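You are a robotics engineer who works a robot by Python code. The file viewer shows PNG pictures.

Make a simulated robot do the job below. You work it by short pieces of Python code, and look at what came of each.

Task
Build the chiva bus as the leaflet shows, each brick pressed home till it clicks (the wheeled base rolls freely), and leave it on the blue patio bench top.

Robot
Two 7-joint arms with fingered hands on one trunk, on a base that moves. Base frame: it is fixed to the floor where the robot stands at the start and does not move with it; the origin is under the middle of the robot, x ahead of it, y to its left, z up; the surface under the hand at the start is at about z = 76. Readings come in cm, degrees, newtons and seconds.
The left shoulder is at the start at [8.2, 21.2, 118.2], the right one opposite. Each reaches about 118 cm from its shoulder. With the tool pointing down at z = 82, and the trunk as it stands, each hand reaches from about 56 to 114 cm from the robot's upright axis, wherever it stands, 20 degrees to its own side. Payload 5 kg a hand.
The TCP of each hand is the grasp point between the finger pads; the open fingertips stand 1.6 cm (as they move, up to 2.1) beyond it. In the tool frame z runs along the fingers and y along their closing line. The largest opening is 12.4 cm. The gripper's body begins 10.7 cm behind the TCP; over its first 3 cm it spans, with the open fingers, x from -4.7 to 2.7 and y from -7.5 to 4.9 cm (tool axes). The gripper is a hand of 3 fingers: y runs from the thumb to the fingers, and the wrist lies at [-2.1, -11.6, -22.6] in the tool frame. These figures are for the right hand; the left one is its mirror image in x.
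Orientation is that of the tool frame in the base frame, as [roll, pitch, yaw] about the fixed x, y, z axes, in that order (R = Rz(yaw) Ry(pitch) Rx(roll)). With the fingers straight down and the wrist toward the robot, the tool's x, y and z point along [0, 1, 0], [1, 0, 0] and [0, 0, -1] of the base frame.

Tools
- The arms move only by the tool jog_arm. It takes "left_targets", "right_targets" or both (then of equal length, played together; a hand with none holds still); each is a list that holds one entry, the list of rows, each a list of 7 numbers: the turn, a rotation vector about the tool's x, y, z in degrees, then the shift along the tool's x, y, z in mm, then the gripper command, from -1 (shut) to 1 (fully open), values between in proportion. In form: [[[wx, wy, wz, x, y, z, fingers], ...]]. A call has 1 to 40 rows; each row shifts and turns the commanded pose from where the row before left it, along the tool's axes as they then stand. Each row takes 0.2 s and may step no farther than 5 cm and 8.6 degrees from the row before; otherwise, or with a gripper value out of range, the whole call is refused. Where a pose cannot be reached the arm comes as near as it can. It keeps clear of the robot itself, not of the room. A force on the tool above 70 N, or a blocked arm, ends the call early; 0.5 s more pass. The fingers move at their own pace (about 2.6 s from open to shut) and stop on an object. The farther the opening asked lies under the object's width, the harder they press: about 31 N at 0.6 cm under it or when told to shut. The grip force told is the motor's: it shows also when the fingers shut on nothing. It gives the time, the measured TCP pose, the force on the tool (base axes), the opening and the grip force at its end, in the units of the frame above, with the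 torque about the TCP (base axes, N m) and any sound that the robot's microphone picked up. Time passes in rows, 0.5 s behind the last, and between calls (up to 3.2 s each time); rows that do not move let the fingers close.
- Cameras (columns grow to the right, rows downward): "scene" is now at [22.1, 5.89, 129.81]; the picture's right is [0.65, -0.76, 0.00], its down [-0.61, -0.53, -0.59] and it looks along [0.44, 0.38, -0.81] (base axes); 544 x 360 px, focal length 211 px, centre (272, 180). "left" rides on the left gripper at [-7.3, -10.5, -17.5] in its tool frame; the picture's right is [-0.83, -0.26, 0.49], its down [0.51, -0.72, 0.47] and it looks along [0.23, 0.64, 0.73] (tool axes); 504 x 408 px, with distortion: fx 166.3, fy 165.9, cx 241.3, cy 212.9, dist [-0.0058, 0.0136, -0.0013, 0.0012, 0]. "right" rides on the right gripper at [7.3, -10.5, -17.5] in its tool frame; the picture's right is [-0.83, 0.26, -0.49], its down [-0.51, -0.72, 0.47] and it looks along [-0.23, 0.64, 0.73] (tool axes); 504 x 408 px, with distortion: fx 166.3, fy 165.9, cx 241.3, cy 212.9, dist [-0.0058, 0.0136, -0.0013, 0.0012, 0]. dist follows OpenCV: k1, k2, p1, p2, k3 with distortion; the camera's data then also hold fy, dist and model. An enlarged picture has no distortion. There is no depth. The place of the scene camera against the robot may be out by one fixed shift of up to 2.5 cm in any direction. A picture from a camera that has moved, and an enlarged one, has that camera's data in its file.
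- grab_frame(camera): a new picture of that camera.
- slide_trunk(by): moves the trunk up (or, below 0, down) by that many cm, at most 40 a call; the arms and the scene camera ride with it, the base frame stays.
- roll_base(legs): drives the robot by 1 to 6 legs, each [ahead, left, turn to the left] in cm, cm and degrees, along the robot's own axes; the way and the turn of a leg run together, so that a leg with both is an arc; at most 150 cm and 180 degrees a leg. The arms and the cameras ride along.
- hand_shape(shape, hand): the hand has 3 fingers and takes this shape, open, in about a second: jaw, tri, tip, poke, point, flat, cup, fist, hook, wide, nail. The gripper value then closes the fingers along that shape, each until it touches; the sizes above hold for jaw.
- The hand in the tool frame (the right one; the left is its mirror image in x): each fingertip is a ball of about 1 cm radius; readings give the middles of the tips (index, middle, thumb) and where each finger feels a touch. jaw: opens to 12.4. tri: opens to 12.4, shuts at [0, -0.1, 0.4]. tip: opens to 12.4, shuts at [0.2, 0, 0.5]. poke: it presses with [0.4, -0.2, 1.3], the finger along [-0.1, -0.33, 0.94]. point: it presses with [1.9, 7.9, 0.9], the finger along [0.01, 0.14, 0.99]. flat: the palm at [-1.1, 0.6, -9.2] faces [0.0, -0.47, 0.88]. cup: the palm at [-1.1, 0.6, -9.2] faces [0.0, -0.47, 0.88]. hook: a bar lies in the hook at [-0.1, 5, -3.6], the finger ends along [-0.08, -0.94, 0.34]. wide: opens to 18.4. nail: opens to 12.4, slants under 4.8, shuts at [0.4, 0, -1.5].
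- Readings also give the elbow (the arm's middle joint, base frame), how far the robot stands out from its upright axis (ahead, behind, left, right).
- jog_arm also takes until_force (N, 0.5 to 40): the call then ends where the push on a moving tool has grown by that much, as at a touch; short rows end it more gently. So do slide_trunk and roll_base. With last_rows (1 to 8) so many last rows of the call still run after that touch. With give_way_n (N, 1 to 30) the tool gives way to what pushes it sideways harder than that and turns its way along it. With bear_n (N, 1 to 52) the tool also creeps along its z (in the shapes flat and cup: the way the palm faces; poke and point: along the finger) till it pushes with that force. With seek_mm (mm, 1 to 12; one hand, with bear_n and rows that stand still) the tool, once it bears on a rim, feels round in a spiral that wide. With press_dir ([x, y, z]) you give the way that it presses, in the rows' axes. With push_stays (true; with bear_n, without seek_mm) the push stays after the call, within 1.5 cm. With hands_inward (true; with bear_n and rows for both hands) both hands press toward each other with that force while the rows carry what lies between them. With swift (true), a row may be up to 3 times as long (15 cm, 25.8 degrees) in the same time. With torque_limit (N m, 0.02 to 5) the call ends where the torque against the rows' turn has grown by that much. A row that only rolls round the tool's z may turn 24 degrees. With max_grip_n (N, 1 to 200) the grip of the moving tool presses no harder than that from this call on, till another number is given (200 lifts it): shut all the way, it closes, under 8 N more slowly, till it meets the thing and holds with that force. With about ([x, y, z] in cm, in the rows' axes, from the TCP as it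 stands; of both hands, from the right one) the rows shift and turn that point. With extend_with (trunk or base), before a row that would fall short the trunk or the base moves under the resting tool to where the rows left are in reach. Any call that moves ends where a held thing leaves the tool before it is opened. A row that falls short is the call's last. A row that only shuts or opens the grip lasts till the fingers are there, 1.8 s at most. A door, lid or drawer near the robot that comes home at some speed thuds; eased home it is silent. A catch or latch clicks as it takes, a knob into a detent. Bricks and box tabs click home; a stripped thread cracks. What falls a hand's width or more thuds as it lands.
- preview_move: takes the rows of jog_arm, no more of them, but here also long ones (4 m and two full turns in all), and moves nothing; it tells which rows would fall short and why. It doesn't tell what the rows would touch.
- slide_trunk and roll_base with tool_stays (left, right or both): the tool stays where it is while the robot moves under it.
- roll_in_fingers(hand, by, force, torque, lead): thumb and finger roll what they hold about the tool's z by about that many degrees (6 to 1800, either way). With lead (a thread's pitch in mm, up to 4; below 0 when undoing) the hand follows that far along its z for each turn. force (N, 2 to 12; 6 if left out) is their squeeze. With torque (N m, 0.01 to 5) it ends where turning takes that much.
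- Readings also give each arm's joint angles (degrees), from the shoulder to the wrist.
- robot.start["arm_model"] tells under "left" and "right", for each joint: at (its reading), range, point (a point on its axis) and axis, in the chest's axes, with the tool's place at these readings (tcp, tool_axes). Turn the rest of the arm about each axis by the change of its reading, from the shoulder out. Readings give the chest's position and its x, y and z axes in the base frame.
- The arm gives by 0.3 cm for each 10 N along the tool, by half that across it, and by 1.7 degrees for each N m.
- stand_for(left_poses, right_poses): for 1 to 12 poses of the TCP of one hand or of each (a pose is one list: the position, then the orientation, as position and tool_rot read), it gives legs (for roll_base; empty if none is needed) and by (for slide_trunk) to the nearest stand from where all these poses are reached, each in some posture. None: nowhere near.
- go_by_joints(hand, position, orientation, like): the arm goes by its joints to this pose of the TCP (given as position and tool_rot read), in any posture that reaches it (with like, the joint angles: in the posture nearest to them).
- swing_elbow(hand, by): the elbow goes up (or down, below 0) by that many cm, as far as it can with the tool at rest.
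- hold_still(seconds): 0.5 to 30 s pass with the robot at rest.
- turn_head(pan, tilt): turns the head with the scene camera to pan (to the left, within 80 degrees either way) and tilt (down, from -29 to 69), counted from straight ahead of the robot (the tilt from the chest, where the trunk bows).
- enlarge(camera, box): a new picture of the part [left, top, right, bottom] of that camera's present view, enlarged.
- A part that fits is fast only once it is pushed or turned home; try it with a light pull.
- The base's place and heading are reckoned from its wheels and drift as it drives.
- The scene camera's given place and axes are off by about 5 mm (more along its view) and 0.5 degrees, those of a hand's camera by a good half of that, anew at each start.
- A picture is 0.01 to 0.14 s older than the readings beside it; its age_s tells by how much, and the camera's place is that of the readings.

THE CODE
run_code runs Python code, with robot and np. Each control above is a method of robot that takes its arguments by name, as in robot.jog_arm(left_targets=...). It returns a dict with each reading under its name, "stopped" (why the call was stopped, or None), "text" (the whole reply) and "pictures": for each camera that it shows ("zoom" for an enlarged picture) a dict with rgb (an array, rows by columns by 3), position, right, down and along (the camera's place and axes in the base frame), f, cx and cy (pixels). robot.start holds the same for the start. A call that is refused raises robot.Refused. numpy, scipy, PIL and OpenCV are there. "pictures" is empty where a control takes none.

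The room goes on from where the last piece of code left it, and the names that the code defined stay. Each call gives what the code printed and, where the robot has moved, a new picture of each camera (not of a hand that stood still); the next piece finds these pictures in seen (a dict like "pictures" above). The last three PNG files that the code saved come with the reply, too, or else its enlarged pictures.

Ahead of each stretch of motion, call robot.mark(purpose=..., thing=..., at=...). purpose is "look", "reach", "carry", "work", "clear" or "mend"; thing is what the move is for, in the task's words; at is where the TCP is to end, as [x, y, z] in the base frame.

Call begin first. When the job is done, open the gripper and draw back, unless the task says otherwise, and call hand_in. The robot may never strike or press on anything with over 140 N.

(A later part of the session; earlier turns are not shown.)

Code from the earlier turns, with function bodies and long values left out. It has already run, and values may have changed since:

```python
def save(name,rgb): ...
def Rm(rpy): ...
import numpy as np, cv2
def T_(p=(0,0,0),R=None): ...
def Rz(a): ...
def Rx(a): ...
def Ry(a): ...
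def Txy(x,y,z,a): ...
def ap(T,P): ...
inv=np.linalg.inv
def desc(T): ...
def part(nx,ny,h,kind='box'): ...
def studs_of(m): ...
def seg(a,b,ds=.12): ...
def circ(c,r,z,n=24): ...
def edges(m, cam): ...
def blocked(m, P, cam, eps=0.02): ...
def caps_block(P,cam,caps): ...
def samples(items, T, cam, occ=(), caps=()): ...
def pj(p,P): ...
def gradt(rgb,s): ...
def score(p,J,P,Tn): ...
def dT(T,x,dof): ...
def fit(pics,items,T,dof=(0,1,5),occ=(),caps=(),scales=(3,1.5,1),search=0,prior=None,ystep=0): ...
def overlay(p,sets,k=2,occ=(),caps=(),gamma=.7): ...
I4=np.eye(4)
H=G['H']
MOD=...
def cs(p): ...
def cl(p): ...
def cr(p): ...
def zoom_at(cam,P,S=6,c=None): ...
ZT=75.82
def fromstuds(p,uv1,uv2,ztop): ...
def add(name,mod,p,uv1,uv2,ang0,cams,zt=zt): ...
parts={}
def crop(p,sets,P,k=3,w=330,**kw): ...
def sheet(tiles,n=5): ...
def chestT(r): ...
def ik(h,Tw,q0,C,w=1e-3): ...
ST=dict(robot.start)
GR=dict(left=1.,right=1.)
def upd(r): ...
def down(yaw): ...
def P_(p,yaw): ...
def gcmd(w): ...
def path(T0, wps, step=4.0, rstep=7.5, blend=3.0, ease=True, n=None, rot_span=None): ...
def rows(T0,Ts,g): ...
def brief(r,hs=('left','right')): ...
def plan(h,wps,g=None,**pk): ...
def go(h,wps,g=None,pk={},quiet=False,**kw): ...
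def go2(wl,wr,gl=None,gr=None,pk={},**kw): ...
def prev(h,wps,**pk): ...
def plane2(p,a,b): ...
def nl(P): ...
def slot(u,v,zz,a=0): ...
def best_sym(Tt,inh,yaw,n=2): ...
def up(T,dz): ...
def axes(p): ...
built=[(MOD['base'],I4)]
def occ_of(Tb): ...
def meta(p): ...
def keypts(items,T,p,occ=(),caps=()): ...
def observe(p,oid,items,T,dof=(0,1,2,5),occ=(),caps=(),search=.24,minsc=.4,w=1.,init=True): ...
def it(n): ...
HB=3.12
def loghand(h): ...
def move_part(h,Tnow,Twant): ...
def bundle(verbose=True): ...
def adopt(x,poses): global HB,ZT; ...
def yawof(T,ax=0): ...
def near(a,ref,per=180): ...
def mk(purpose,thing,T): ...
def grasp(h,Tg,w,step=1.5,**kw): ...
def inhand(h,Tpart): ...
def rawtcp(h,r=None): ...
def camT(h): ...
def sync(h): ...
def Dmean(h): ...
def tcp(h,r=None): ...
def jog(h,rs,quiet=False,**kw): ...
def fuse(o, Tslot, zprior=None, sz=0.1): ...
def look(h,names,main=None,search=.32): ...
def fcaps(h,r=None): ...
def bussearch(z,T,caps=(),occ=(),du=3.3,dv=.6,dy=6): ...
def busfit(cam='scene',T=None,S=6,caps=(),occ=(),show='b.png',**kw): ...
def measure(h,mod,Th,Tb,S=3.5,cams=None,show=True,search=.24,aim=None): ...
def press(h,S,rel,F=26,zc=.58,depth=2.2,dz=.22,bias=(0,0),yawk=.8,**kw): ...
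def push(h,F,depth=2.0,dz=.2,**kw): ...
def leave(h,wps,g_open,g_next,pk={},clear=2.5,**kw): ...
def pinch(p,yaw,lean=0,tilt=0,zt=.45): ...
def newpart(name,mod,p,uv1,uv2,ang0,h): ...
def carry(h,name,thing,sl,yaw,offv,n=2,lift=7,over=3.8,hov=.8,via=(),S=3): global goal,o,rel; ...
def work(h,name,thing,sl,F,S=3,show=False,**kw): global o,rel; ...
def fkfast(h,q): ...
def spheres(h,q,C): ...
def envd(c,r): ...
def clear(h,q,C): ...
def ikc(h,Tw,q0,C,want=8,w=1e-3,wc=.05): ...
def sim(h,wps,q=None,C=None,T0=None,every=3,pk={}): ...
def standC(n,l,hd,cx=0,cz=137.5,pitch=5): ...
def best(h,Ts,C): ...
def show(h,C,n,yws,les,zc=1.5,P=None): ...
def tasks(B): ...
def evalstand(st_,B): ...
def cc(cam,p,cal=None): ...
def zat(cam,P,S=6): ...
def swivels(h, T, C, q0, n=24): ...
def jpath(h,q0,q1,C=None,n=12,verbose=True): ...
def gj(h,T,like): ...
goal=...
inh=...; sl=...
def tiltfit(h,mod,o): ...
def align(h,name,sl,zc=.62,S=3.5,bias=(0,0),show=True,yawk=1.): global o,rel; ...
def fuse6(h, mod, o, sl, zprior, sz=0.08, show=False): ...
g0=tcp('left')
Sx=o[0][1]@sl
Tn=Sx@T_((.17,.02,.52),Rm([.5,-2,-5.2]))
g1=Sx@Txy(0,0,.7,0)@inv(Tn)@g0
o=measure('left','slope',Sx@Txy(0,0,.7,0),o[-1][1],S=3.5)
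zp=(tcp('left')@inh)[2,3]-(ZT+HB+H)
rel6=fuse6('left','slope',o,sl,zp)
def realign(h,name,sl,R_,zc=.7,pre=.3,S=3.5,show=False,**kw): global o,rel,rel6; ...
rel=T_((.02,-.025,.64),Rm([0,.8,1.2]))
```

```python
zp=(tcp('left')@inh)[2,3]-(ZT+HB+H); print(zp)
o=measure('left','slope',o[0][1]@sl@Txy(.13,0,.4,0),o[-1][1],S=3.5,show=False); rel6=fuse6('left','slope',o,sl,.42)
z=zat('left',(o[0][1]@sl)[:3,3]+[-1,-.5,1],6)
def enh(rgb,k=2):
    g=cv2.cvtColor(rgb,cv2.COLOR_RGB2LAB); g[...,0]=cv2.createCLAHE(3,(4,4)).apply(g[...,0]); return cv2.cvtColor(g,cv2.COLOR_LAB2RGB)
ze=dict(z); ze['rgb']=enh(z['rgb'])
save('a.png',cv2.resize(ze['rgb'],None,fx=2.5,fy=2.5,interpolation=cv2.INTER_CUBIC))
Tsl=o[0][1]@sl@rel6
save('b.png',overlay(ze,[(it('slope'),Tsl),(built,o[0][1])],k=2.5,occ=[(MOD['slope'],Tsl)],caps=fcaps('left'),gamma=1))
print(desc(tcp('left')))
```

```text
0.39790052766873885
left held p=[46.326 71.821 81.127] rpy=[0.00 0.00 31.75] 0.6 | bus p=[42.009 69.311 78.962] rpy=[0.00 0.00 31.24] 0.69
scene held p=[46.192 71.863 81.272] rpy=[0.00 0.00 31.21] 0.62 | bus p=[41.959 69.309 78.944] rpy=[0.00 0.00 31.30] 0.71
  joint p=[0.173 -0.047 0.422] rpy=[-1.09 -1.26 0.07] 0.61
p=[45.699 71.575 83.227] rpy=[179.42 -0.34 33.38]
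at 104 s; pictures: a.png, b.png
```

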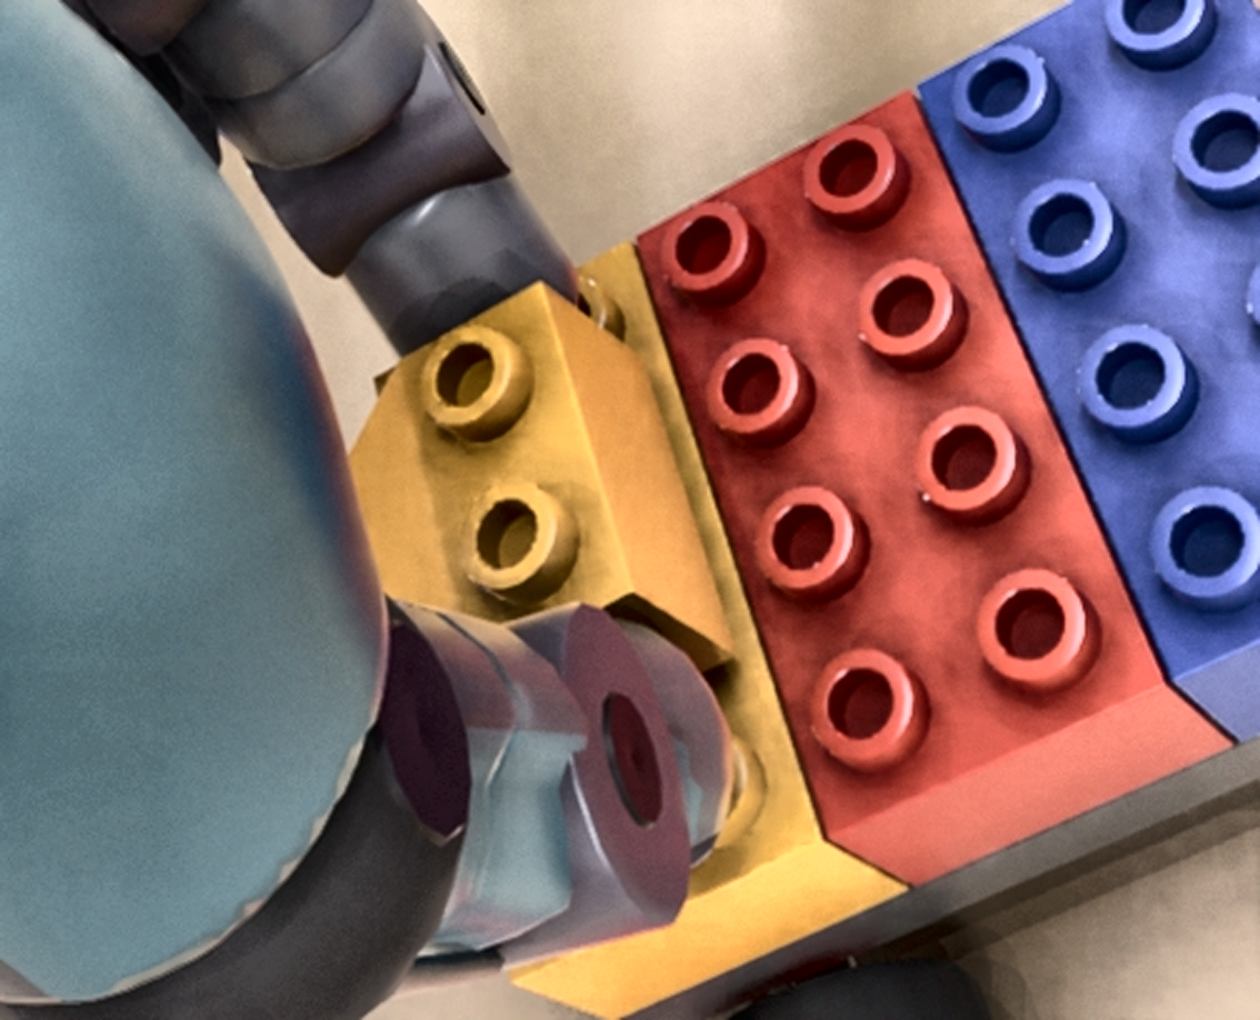

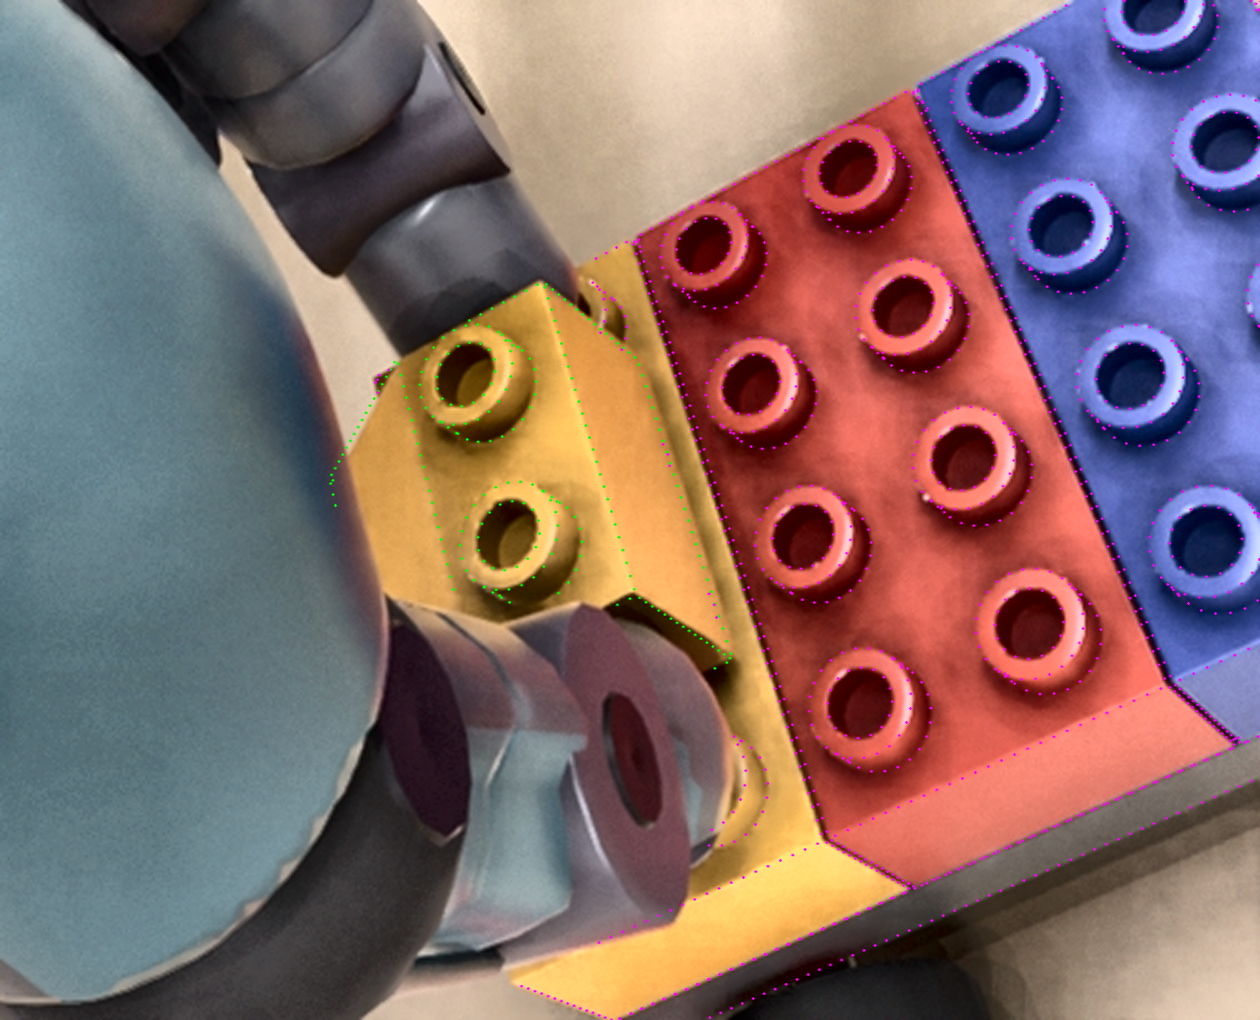

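```python
def realign(h,name,sl,R_,zc=.56,pre=.45,S=3.5,show=False,**kw):
    global o,rel,rel6
    g0=tcp(h); Sx=o[0][1]@sl; Tn=Sx@R_; g1=Sx@Txy(0,0,zc,0)@inv(Tn)@g0
    F=ST[h+'_force'][2]; un=.04*F if F>1.5 else 0
    Ts=([up(g0,pre+un),up(g1,.3+un),up(g1,.12+un),up(g1,un)] if pre else path(g0,[g1],step=.5,rstep=3))
    r=jog(h,rows(g0,Ts,GR[h]),**kw)
    D=tcp(h)@inv(g0); zp=(D@Tn)[2,3]-Sx[2,3]; print('  by arm',desc(inv(Sx)@D@Tn))
    k=90*round(yawof(inv(Sx)@o[0][0])/90)
    o=measure(h,parts[name][0],D@Tn@Txy(0,0,0,k),o[-1][1],S=S,show=show); rel=fuse(o,sl,zp); rel6=fuse6(h,parts[name][0],o,sl,zp)
realign('left','slope',sl,T_((.18,-.04,.42),Rm([0,-.8,0])))
```

```text
t=105.4 stopped=None
 left p=[45.48, 71.38, 83.24] rot=[179.3, 0.5, 33.4] F=[0.3, -1.2, 0.1] M=[0.02, -0.01, -0.02] w=2.74 gf=15.4 tips=[[-0.2, 2.11, 0.53], [1.34, -0.26, -7.12], [-0.02, -2.43, 0.24]] q=[0.6, 62.3, 13.1, 73.1, 102.3, -76.3, -85.2] elbow=[1.71, 64.0, 113.71]
  # left_touch: [[-0.21, 1.56, 0.61], -, [-0.01, -1.59, 0.28]]
  # left joints allow a turn about the tool's z of: [100.0, -180.0]
  by arm p=[-0.226 0.066 0.346] rpy=[-0.18 -0.05 -0.02]
left held p=[45.804 71.718 81.194] rpy=[-0.18 -0.05 31.84] 0.66 | bus p=[41.877 69.239 78.777] rpy=[0.00 0.00 31.18] 0.71
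scene held p=[45.917 71.893 81.228] rpy=[-0.18 -0.05 30.45] 0.66 | bus p=[41.905 69.283 78.944] rpy=[0.00 0.00 31.22] 0.7
  rel left [-0.156  0.087  0.497] 0.66
  rel scene [-0.017  0.152  0.363] -0.78
  fused [-0.138  0.071  0.465] 0.3 z prior 0.35
  joint p=[-0.195 0.028 0.393] rpy=[-0.81 2.07 0.67] 0.65
at 105 s; pictures: scene, left, 529_zoom.png, 531_zoom.png
```

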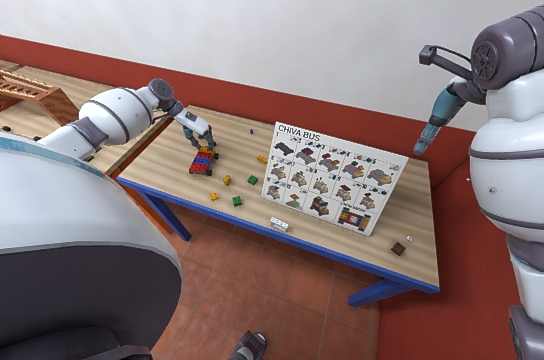

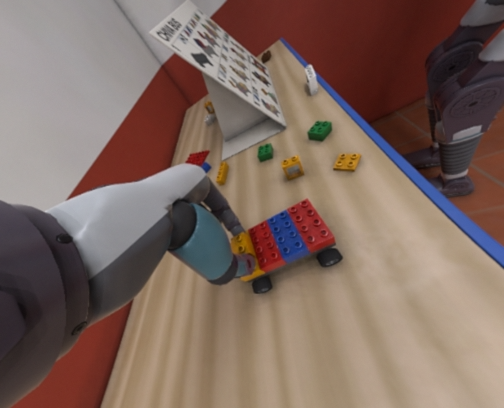

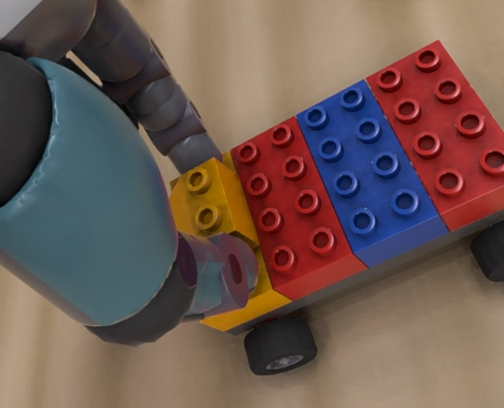

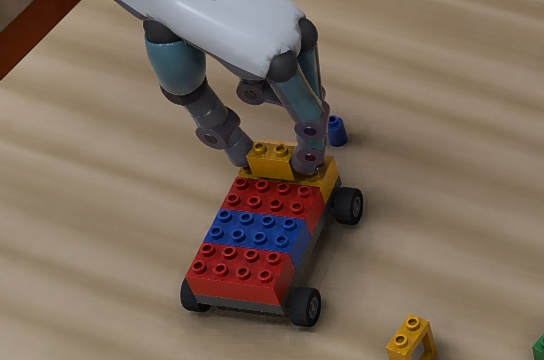

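```python
realign('left','slope',sl,T_((-.17,.05,.42),Rm([0,2,.3])),zc=.62,pre=0)
```

```text
t=106.0 stopped=None
 left p=[45.68, 71.48, 83.39] rot=[179.6, -1.6, 33.0] F=[-0.1, 0.4, 0.1] M=[-0.02, 0.04, 0.04] w=2.74 gf=14.4 tips=[[-0.2, 2.11, 0.53], [1.34, -0.26, -7.12], [-0.02, -2.43, 0.24]] q=[-1.0, 62.1, 14.7, 74.7, 101.7, -75.0, -85.9] elbow=[0.68, 64.19, 113.66]
  # left_touch: [[-0.14, 1.63, 0.46], -, [-0.02, -1.58, 0.25]]
  # left joints allow a turn about the tool's z of: [110.0, -310.0]
  by arm p=[0.006 -0.037 0.782] rpy=[0.34 0.04 -0.17]
left held p=[45.867 71.737 81.608] rpy=[0.34 0.04 31.89] 0.63 | bus p=[41.933 69.177 78.918] rpy=[0.00 0.00 31.21] 0.7
scene held p=[45.950 71.905 81.479] rpy=[0.34 0.04 30.40] 0.64 | bus p=[41.905 69.278 78.944] rpy=[0.00 0.00 31.39] 0.7
  rel left [-0.109  0.152  0.77 ] 0.69
  rel scene [0.021 0.136 0.615] -0.99
  fused [-0.07   0.103  0.7  ] 0.27 z prior 0.78
  joint p=[-0.018 0.095 0.751] rpy=[0.27 -1.84 -0.03] 0.65
at 106 s; pictures: scene, 536_zoom.png, 538_zoom.png
```

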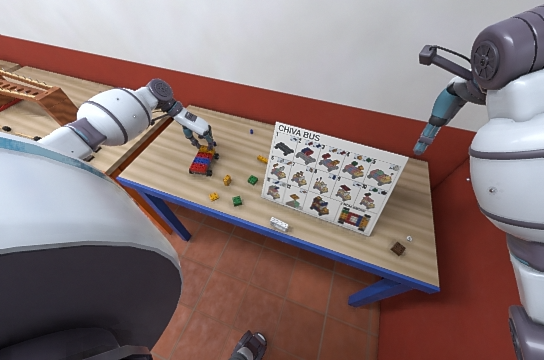

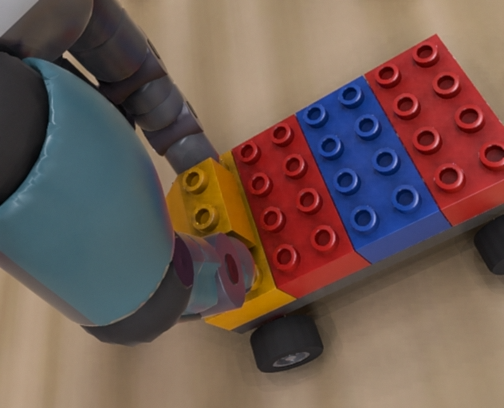

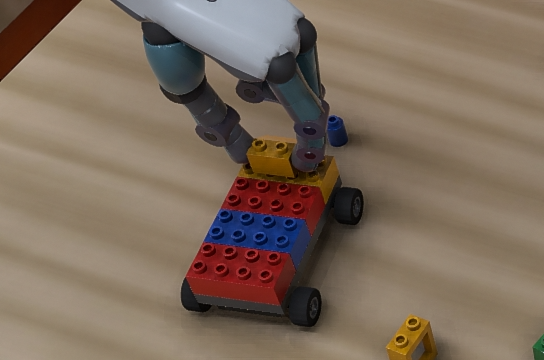

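```python
rel=T_((-.02,.09,.68),Rm([0,-.5,0]))
r=work('left','slope','yellow slope brick',sl,7,S=3.5,yawk=1,depth=1.2,dz=.1)
print((tcp('left')@inh)[2,3]-(ZT+HB+H),(rawtcp('left')@inh)[2,3]-(ZT+HB+H))
```

```text
t=108.2 stopped=stopped in row 8 (left hand): the force on the tool changed by as much as was asked; the commanded pose now lies on the row's line, as far along as the tool got
 left p=[45.85, 71.46, 83.18] rot=[179.5, -1.0, 32.9] F=[0.1, 0.2, 0.8] M=[0.03, -0.05, 0.02] w=2.74 gf=15.3 tips=[[-0.2, 2.11, 0.53], [1.34, -0.26, -7.12], [-0.02, -2.43, 0.24]] q=[0.3, 62.0, 13.6, 73.9, 101.6, -75.4, -85.9] elbow=[1.54, 63.75, 113.42]
  # left_touch: [[-0.15, 1.57, 0.47], -, [-0.04, -1.54, 0.37]]
  # left joints allow a turn about the tool's z of: [110.0, -180.0]
  # stopped in row 8 (left hand): the force on the tool changed by as much as was asked; the commanded pose now lies on the row's line, as far along as the tool got
left held p=[46.105 71.758 81.371] rpy=[0.00 0.00 30.90] 0.62 | bus p=[41.979 69.317 78.913] rpy=[0.00 0.00 30.94] 0.7
scene held p=[46.447 72.100 80.864] rpy=[0.00 0.00 28.11] 0.6 | bus p=[41.953 69.294 78.944] rpy=[0.00 0.00 31.12] 0.7
  rel left [-0.006 -0.028  0.537] -0.05
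  rel scene [0.498 0.08  0.   ] -3.01
  fused [ 0.086 -0.136  0.374] -0.79 z prior None
0.3826683625302252 0.3561028464316678
at 108 s; pictures: scene, left, 543_zoom.png, 545_zoom.png
```

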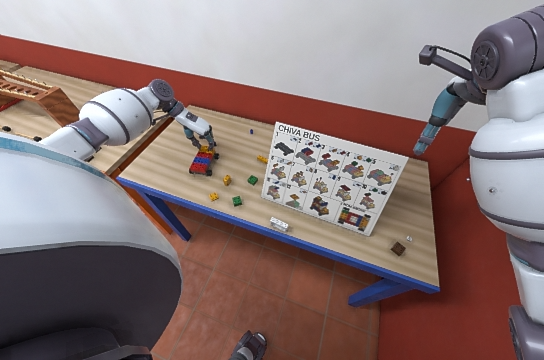

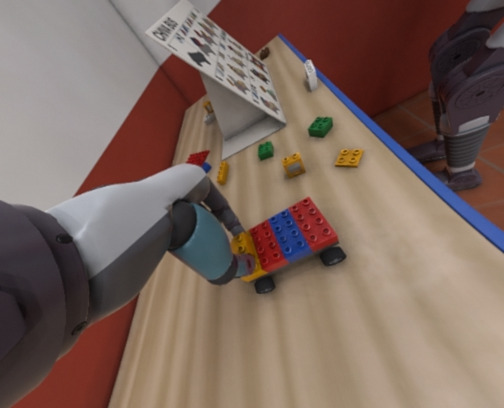

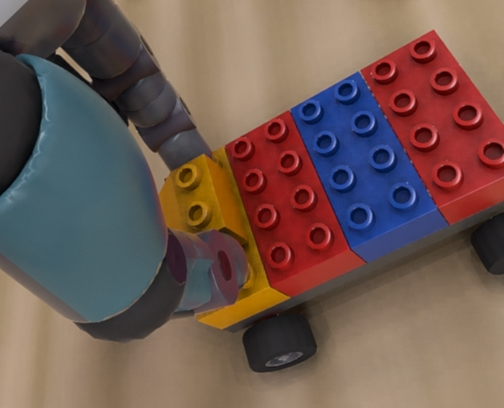

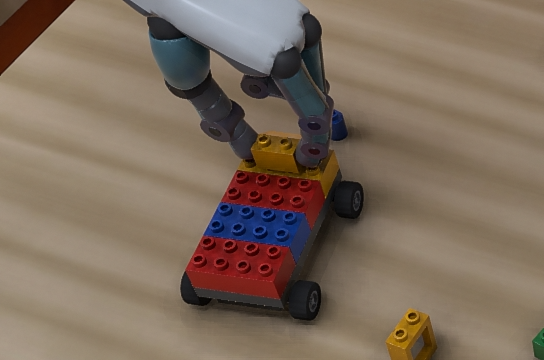

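```python
def fine(h,mod,sl,zr,Tb,R0=None,cams=None,dof=(0,1,5),S=5,show=True):
    res_=[]
    for cam in cams or [h]:
        Sx=Tb@sl; z=zat(cam,Sx[:3,3]*.7+Tb[:3,3]*.3+[0,0,1.5],S if cam!='scene' else 6); cp=fcaps(h)
        T0=Sx@(Txy(0,0,zr,0) if R0 is None else R0)
        T2,s2=fit([z],built,Tb,caps=cp,occ=[(MOD[mod],T0)],search=.16,scales=(3,1.5,1))
        T0=T2@sl@(Txy(0,0,zr,0) if R0 is None else R0)
        T1,s1=fit([z],[(MOD[mod],I4)],T0,caps=cp,search=.24,scales=(3,1.5,1),dof=dof)
        R_=inv(T2@sl)@T1; d=(T2@sl)[:3,:3].T@(T1[:3,3]+[0,0,1.5]-z['position']); print('  fine',cam,desc(R_),round(s1,2),round(s2,2),'dxy/dz',np.round(d[:2]/d[2],2)); res_.append(R_)
        if show: save(cam+'_m.png',overlay(z,[([(MOD[mod],I4)],T1),(built,T2)],occ=[(MOD[mod],T1)]+occ_of(T2),caps=cp))
    return res_
_=fine('left','slope',sl,.40,o[-1][1],cams=['left','scene'])
```

```text
fine left p=[0.066 -0.110 0.400] rpy=[0.00 0.00 -0.04] 0.62 0.51 dxy/dz [-0.48  0.6 ]
  fine scene p=[0.106 -0.116 0.400] rpy=[0.00 0.00 -0.86] 0.62 0.7 dxy/dz [-0.92 -0.6 ]
at 108 s; pictures: left_m.png, scene_m.png
```

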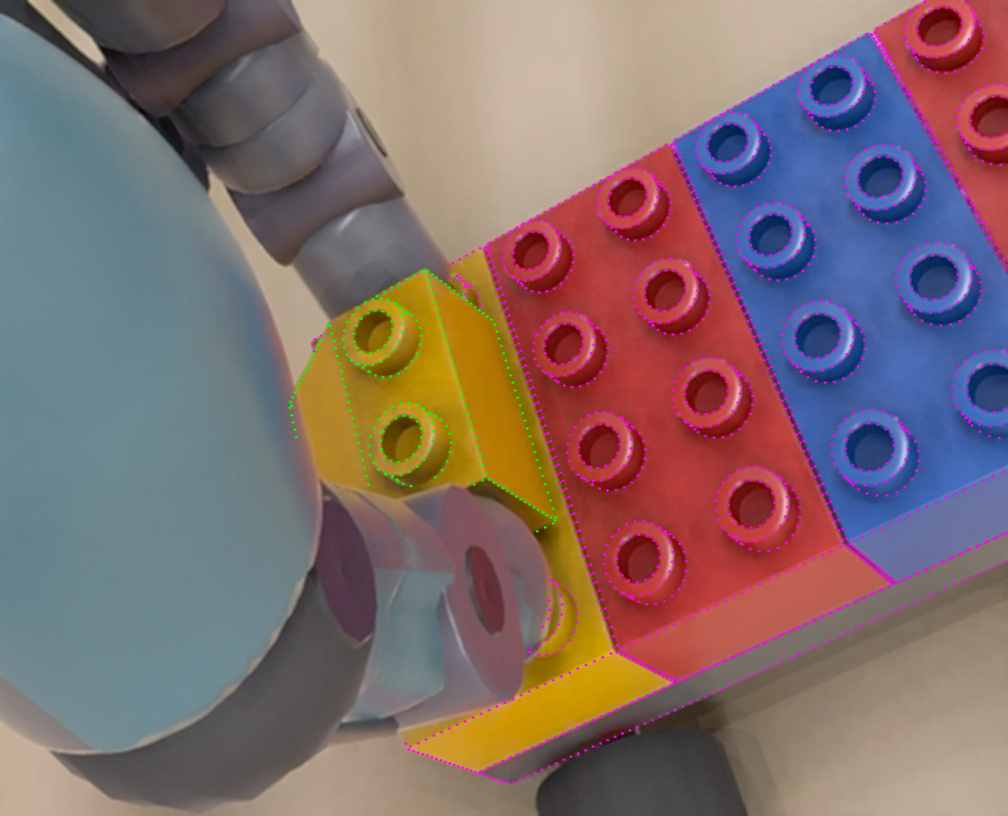

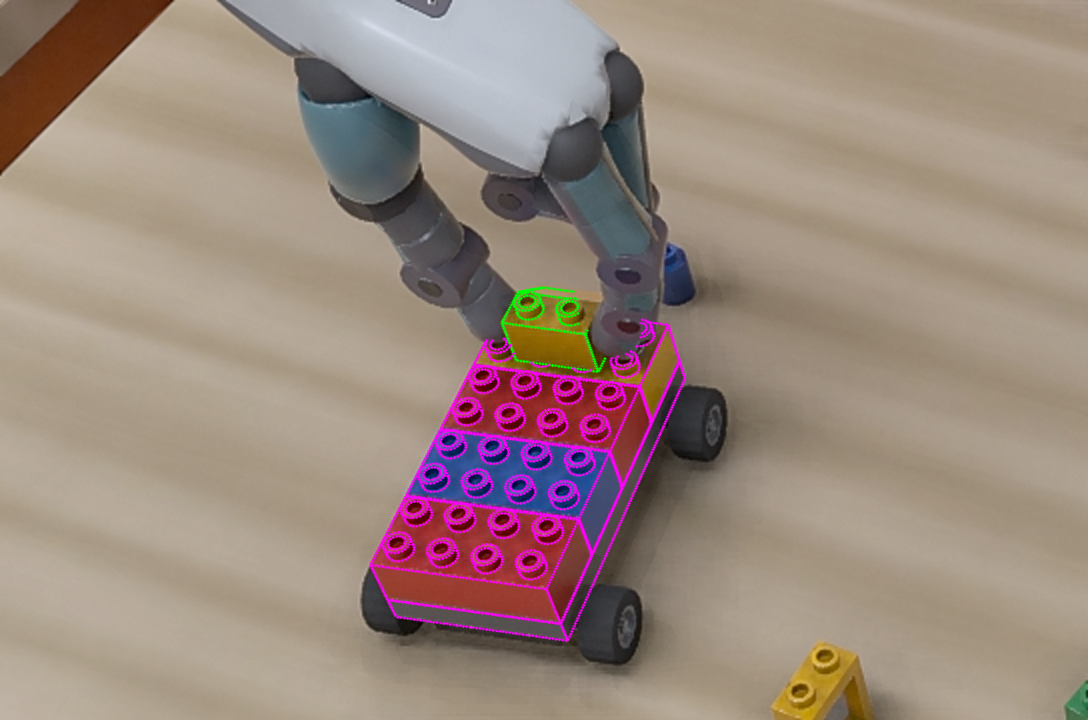

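```python
mk('work','yellow slope brick',goal)
r=jog('left',[[0,0,0,0,0,0,GR['left']]]*2,bear_n=22,seek_mm=3,max_grip_n=19)
zr=(rawtcp('left')@inh)[2,3]-(ZT+HB+H); print(zr)
BUS=busfit(T=o[-1][1],du=.6,dv=.3,dy=2,caps=fcaps('left'),show=None)
_=fine('left','slope',sl,max(zr,0),BUS,cams=['left','scene'])
```

```text
t=125.2 stopped=None
 left p=[45.84, 71.56, 83.14] rot=[179.5, -1.0, 32.9] F=[0.1, -0.5, 1.1] M=[-0.05, -0.02, 0.01] w=2.65 gf=19.2 tips=[[-0.2, 2.11, 0.53], [1.34, -0.26, -7.12], [-0.1, -2.43, 0.35]] q=[0.7, 61.3, 14.3, 73.7, 100.6, -76.3, -85.9] elbow=[1.17, 63.42, 113.09]
  # left_touch: [[-0.11, 1.6, 0.46], -, [-0.1, -1.61, 0.32]]
  # left joints allow a turn about the tool's z of: [110.0, -310.0]
  # the left tool went since the first touch: [-0.07, 0.13, 0.02]
0.31610284643166153
bus p=[42.032 69.312 78.944] rpy=[0.00 0.00 30.56] [np.float64(0.65), np.float64(0.65), np.float64(0.65), np.float64(0.29)]
  fine left p=[0.046 0.089 0.316] rpy=[0.00 0.00 1.65] 0.6 0.5 dxy/dz [-0.48  0.6 ]
  fine scene p=[0.128 0.170 0.316] rpy=[0.00 0.00 -0.08] 0.62 0.7 dxy/dz [-0.91 -0.61]
at 125 s; pictures: scene, left_m.png, scene_m.png
```

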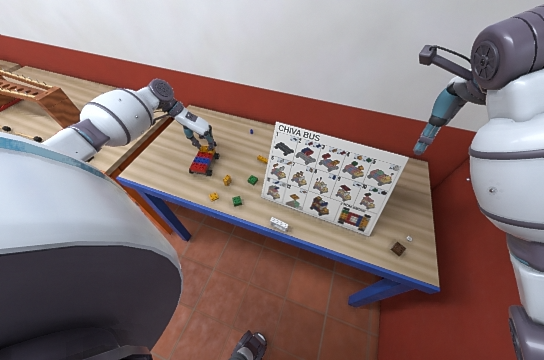

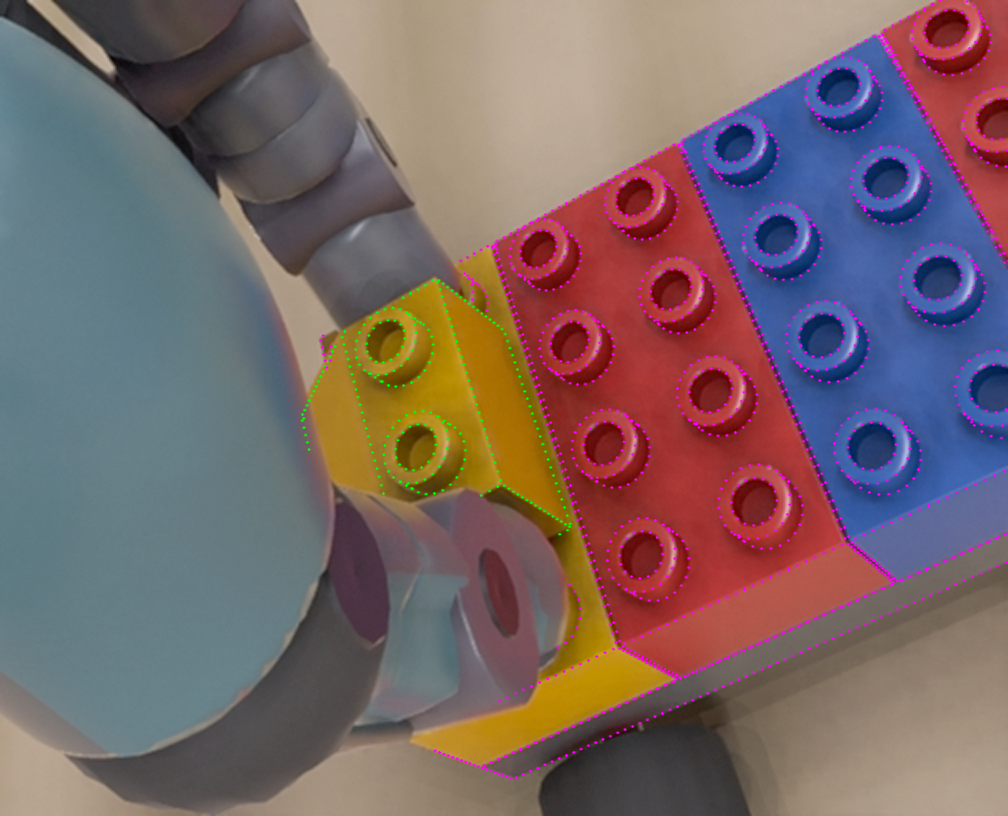

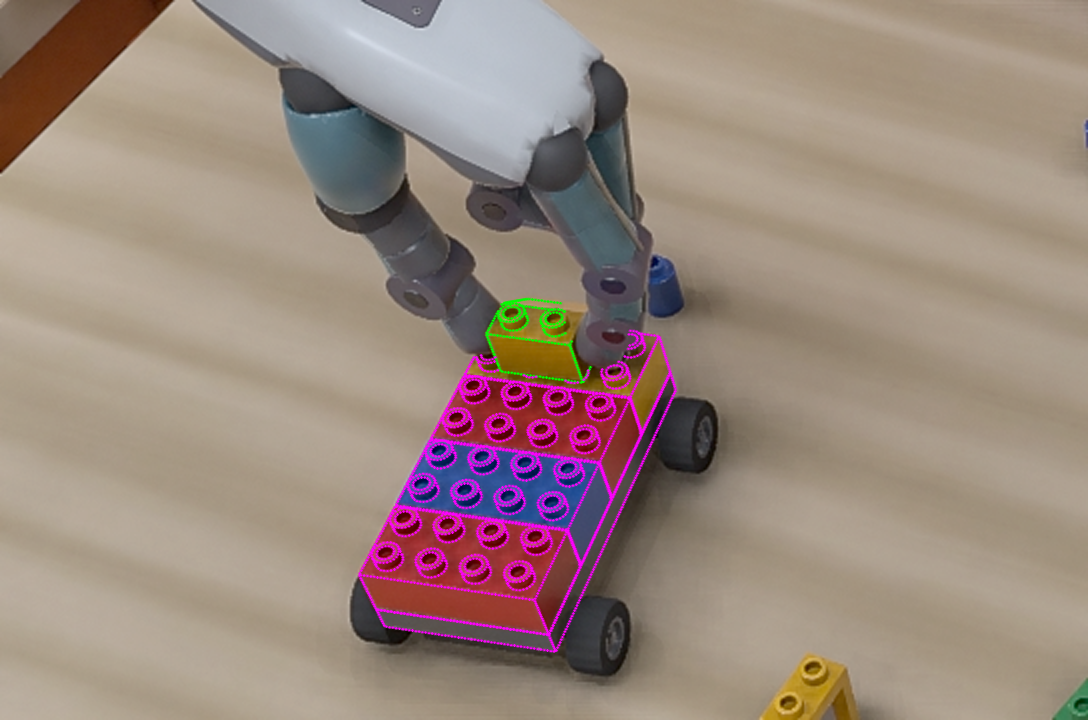

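```python
g0=tcp('left'); g1=T_(-.08*BUS[:3,1])@g0
r=jog('left',rows(g0,[g1]+[up(g1,-.17*k) for k in range(1,14)],GR['left']),until_force=28,max_grip_n=23)
zr=(rawtcp('left')@inh)[2,3]-(ZT+HB+H); print(zr)
BUS=busfit(du=.6,dv=.3,dy=2,caps=fcaps('left'),show=None)
_=fine('left','slope',sl,max(zr,0),BUS,cams=['left','scene'])
```

```text
t=128.1 stopped=stopped in row 12 (left hand): the force on the tool changed by as much as was asked; the commanded pose now lies on the row's line, as far along as the tool got
 left p=[46.09, 71.63, 83.25] rot=[179.4, -0.9, 32.9] F=[0.3, 1.0, 4.5] M=[0.0, 0.01, 0.01] w=2.59 gf=22.5 tips=[[-0.2, 2.11, 0.53], [1.34, -0.26, -7.12], [0.0, -2.39, 0.25]] q=[1.8, 61.2, 13.7, 73.1, 100.3, -76.6, -85.9] elbow=[1.79, 63.28, 112.93]
  # left_touch: [[-0.17, 1.57, 0.56], -, [0.01, -1.7, 0.49]]
  # left joints allow a turn about the tool's z of: [110.0, -310.0]
  # stopped in row 12 (left hand): the force on the tool changed by as much as was asked; the commanded pose now lies on the row's line, as far along as the tool got
0.4255632538093863
bus p=[42.363 69.509 78.944] rpy=[0.00 0.00 30.50] [np.float64(0.66), np.float64(0.66), np.float64(0.29), np.float64(0.26)]
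  fine left p=[-0.010 0.038 0.426] rpy=[0.00 0.00 0.11] 0.62 0.51 dxy/dz [-0.49  0.6 ]
  fine scene p=[0.011 -0.029 0.426] rpy=[0.00 0.00 -0.48] 0.65 0.71 dxy/dz [-0.92 -0.61]
at 129 s; pictures: scene, left, left_m.png, scene_m.png
```

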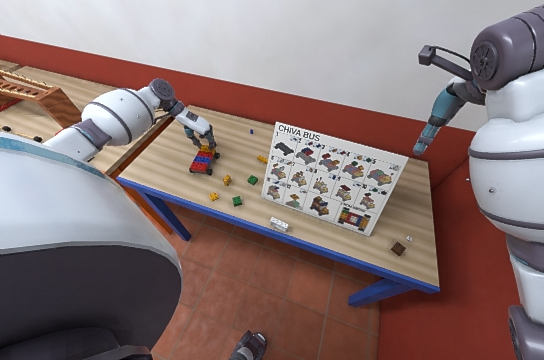

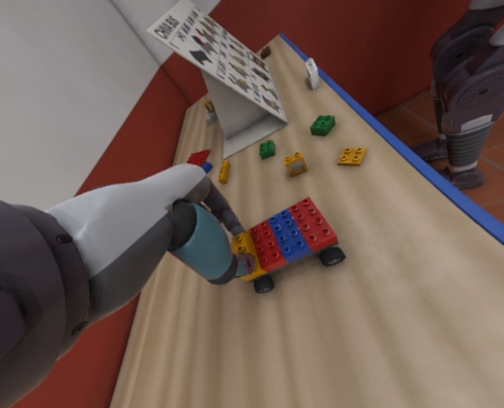

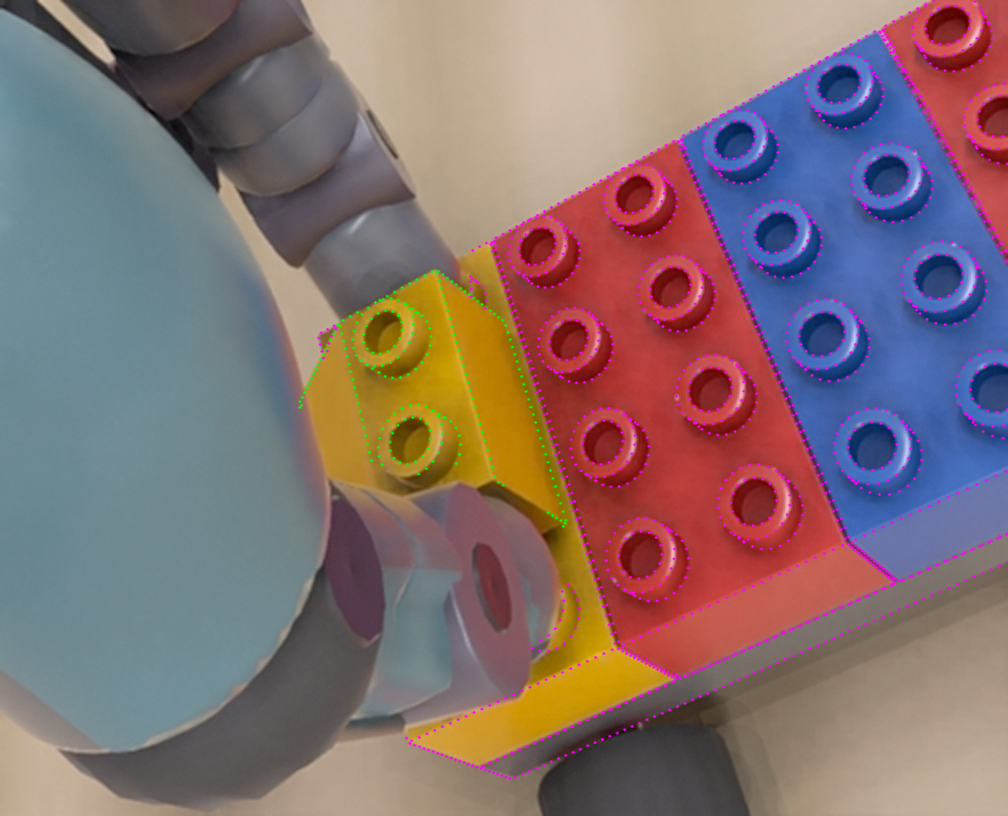

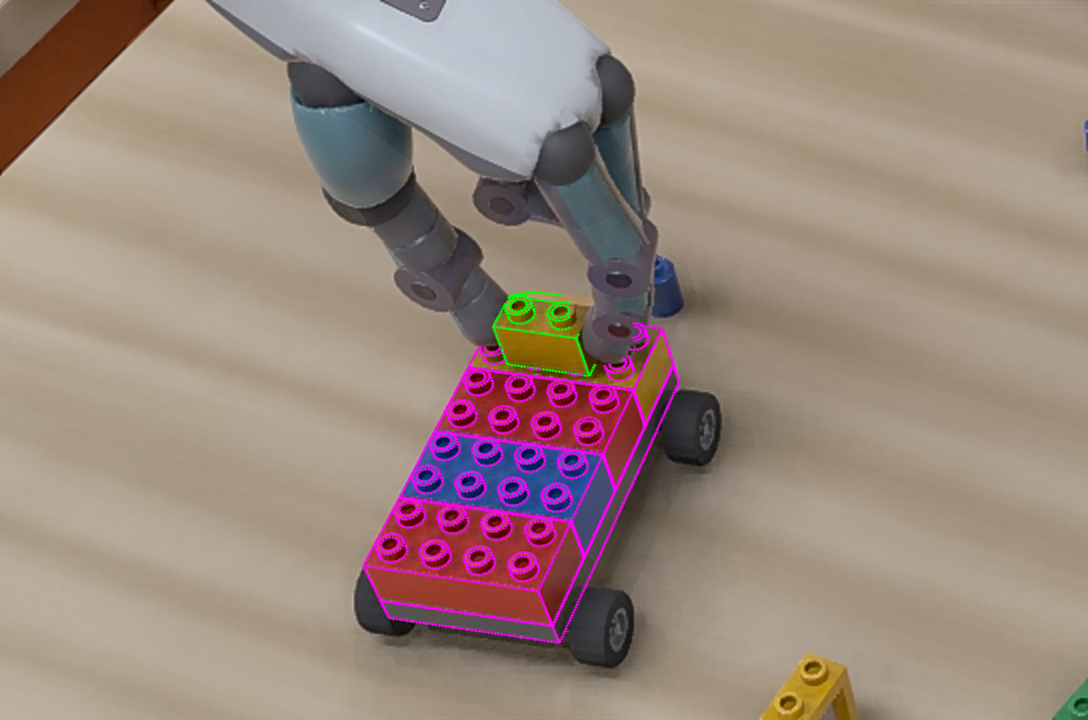

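```python
g0=tcp('left')
r=jog('left',rows(g0,[up(g0,-.2*k) for k in range(1,7)]+[up(g0,-1.2)]*3,GR['left']))
F=np.array(r['left_force']); M=np.array(r['left_torque']); print('contact offset (bus axes, cm)',np.round(BUS[:3,:3].T@(np.cross(F,M)/(F@F)*100),2))
zr=(rawtcp('left')@inh)[2,3]-(ZT+HB+H); print(zr)
z=zat('scene',(BUS@sl)[:3,3]); save('a.png',cv2.resize(enh(z['rgb'])[60:320,120:420],None,fx=4,fy=4,interpolation=cv2.INTER_CUBIC))
z=zat('left',(BUS@sl)[:3,3]+[-1,-.5,1],6); save('b.png',cv2.resize(enh(z['rgb']),None,fx=2.5,fy=2.5,interpolation=cv2.INTER_CUBIC))
```

```text
t=130.4 stopped=None
 left p=[46.2, 71.63, 83.21] rot=[179.5, -1.3, 33.1] F=[-0.8, 1.0, 28.3] M=[-0.01, 0.13, 0.03] w=2.6 gf=22.7 tips=[[-0.2, 2.11, 0.53], [1.34, -0.26, -7.12], [-0.08, -2.25, 0.31]] q=[2.5, 61.0, 13.2, 72.3, 100.1, -76.6, -86.4] elbow=[2.19, 63.4, 112.47]
  # left_touch: [[-0.35, 1.86, 0.94], -, [-0.1, -1.94, 0.88]]
  # left joints allow a turn about the tool's z of: [100.0, -310.0]
contact offset (bus axes, cm) [-0.41  0.2  -0.01]
0.3886678303000366
at 130 s; pictures: scene, a.png, b.png
```

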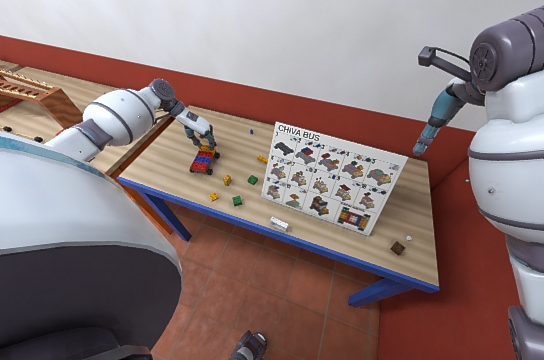

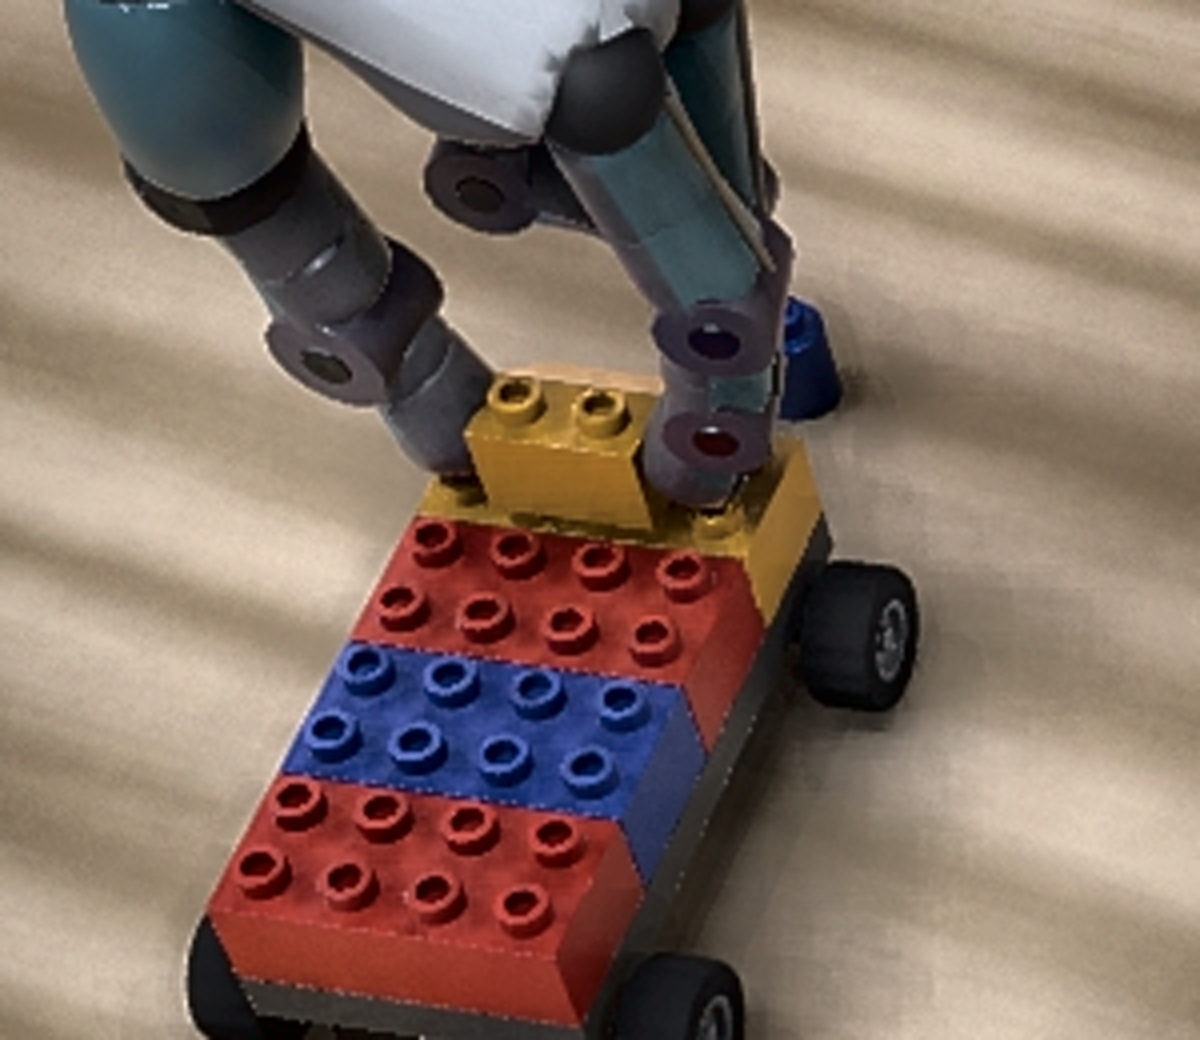

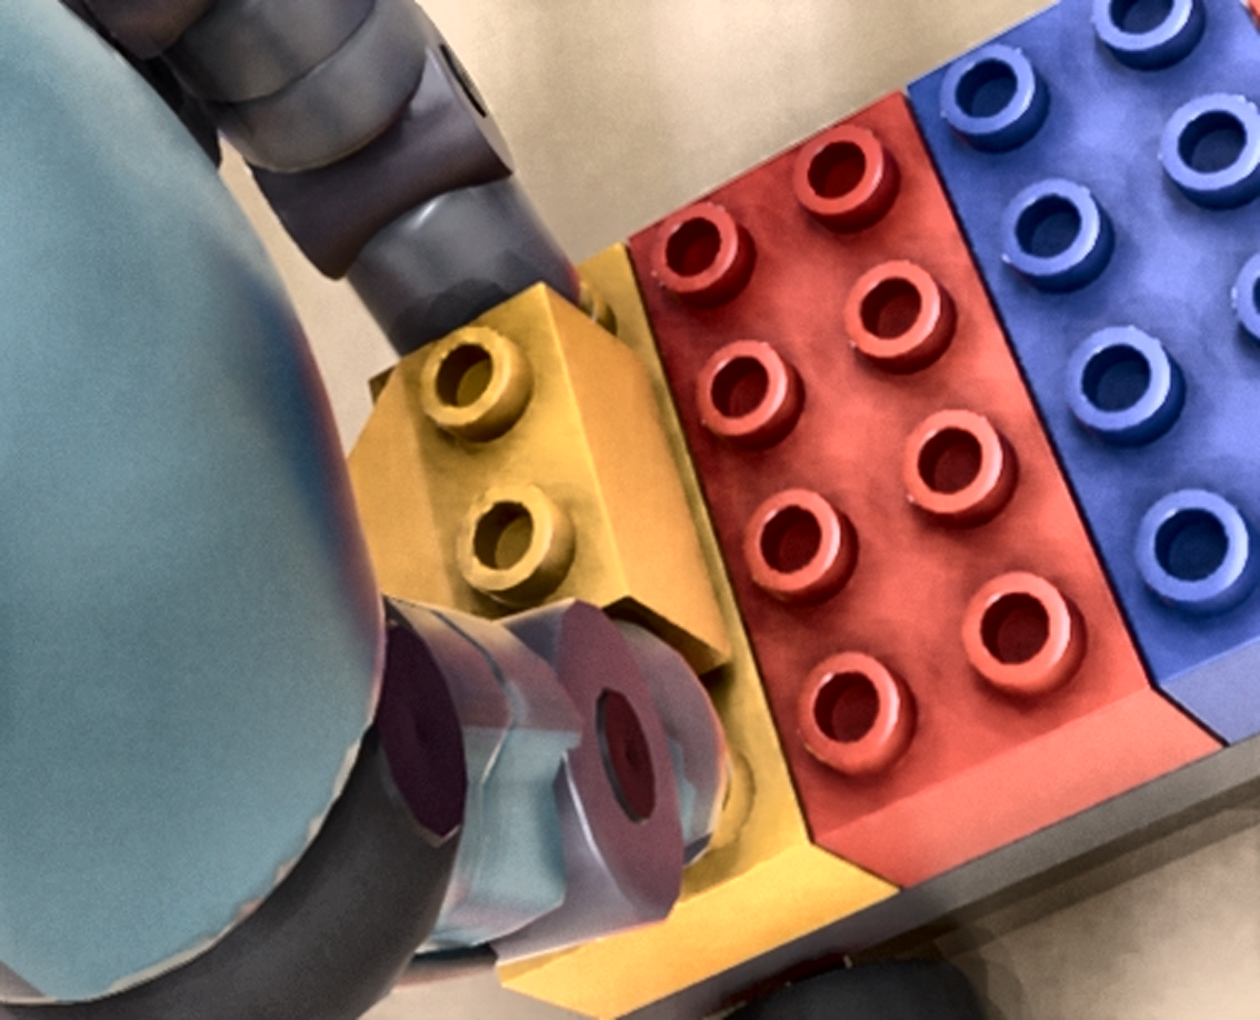

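```python
mk('mend','yellow slope brick',up(tcp('left'),.5))
g0=tcp('left')
rs=rows(g0,[up(g0,.6),up(g0,1.3)],GR['left'])+[[0,0,0,0,0,0,gcmd(3.9)]]+rows(g0,[up(g0,.45)],gcmd(3.9))
r=jog('left',rs,max_grip_n=14)
BUS=busfit(du=.8,dv=.3,dy=2,caps=fcaps('left'),show=None)
_=fine('left','slope',sl,.36,BUS,cams=['left','scene'])
print(desc(inv(tcp('left'))@BUS@sl))
```

```text
t=132.5 stopped=None
 left p=[46.01, 71.77, 83.53] rot=[179.5, -1.1, 32.9] F=[-0.2, -0.6, 0.6] M=[-0.03, -0.01, -0.01] w=4.17 gf=0.0 tips=[[-0.1, 2.98, 0.39], [1.3, -0.38, -5.85], [-0.01, -3.12, 0.45]] q=[1.5, 61.2, 14.3, 73.4, 100.2, -76.8, -85.7] elbow=[1.6, 63.64, 112.85]
  # left joints allow a turn about the tool's z of: [110.0, -310.0]
bus p=[42.497 69.603 78.944] rpy=[0.00 0.00 30.62] [np.float64(0.65), np.float64(0.65), np.float64(0.65), np.float64(0.3)]
  fine left p=[-0.031 0.056 0.360] rpy=[0.00 0.00 0.35] 0.64 0.5 dxy/dz [-0.48  0.58]
  fine scene p=[0.046 -0.003 0.360] rpy=[0.00 0.00 -1.30] 0.63 0.72 dxy/dz [-0.92 -0.61]
p=[0.616 0.003 2.605] rpy=[-179.52 -1.12 2.27]
at 132 s; pictures: scene, left, left_m.png, scene_m.png
```

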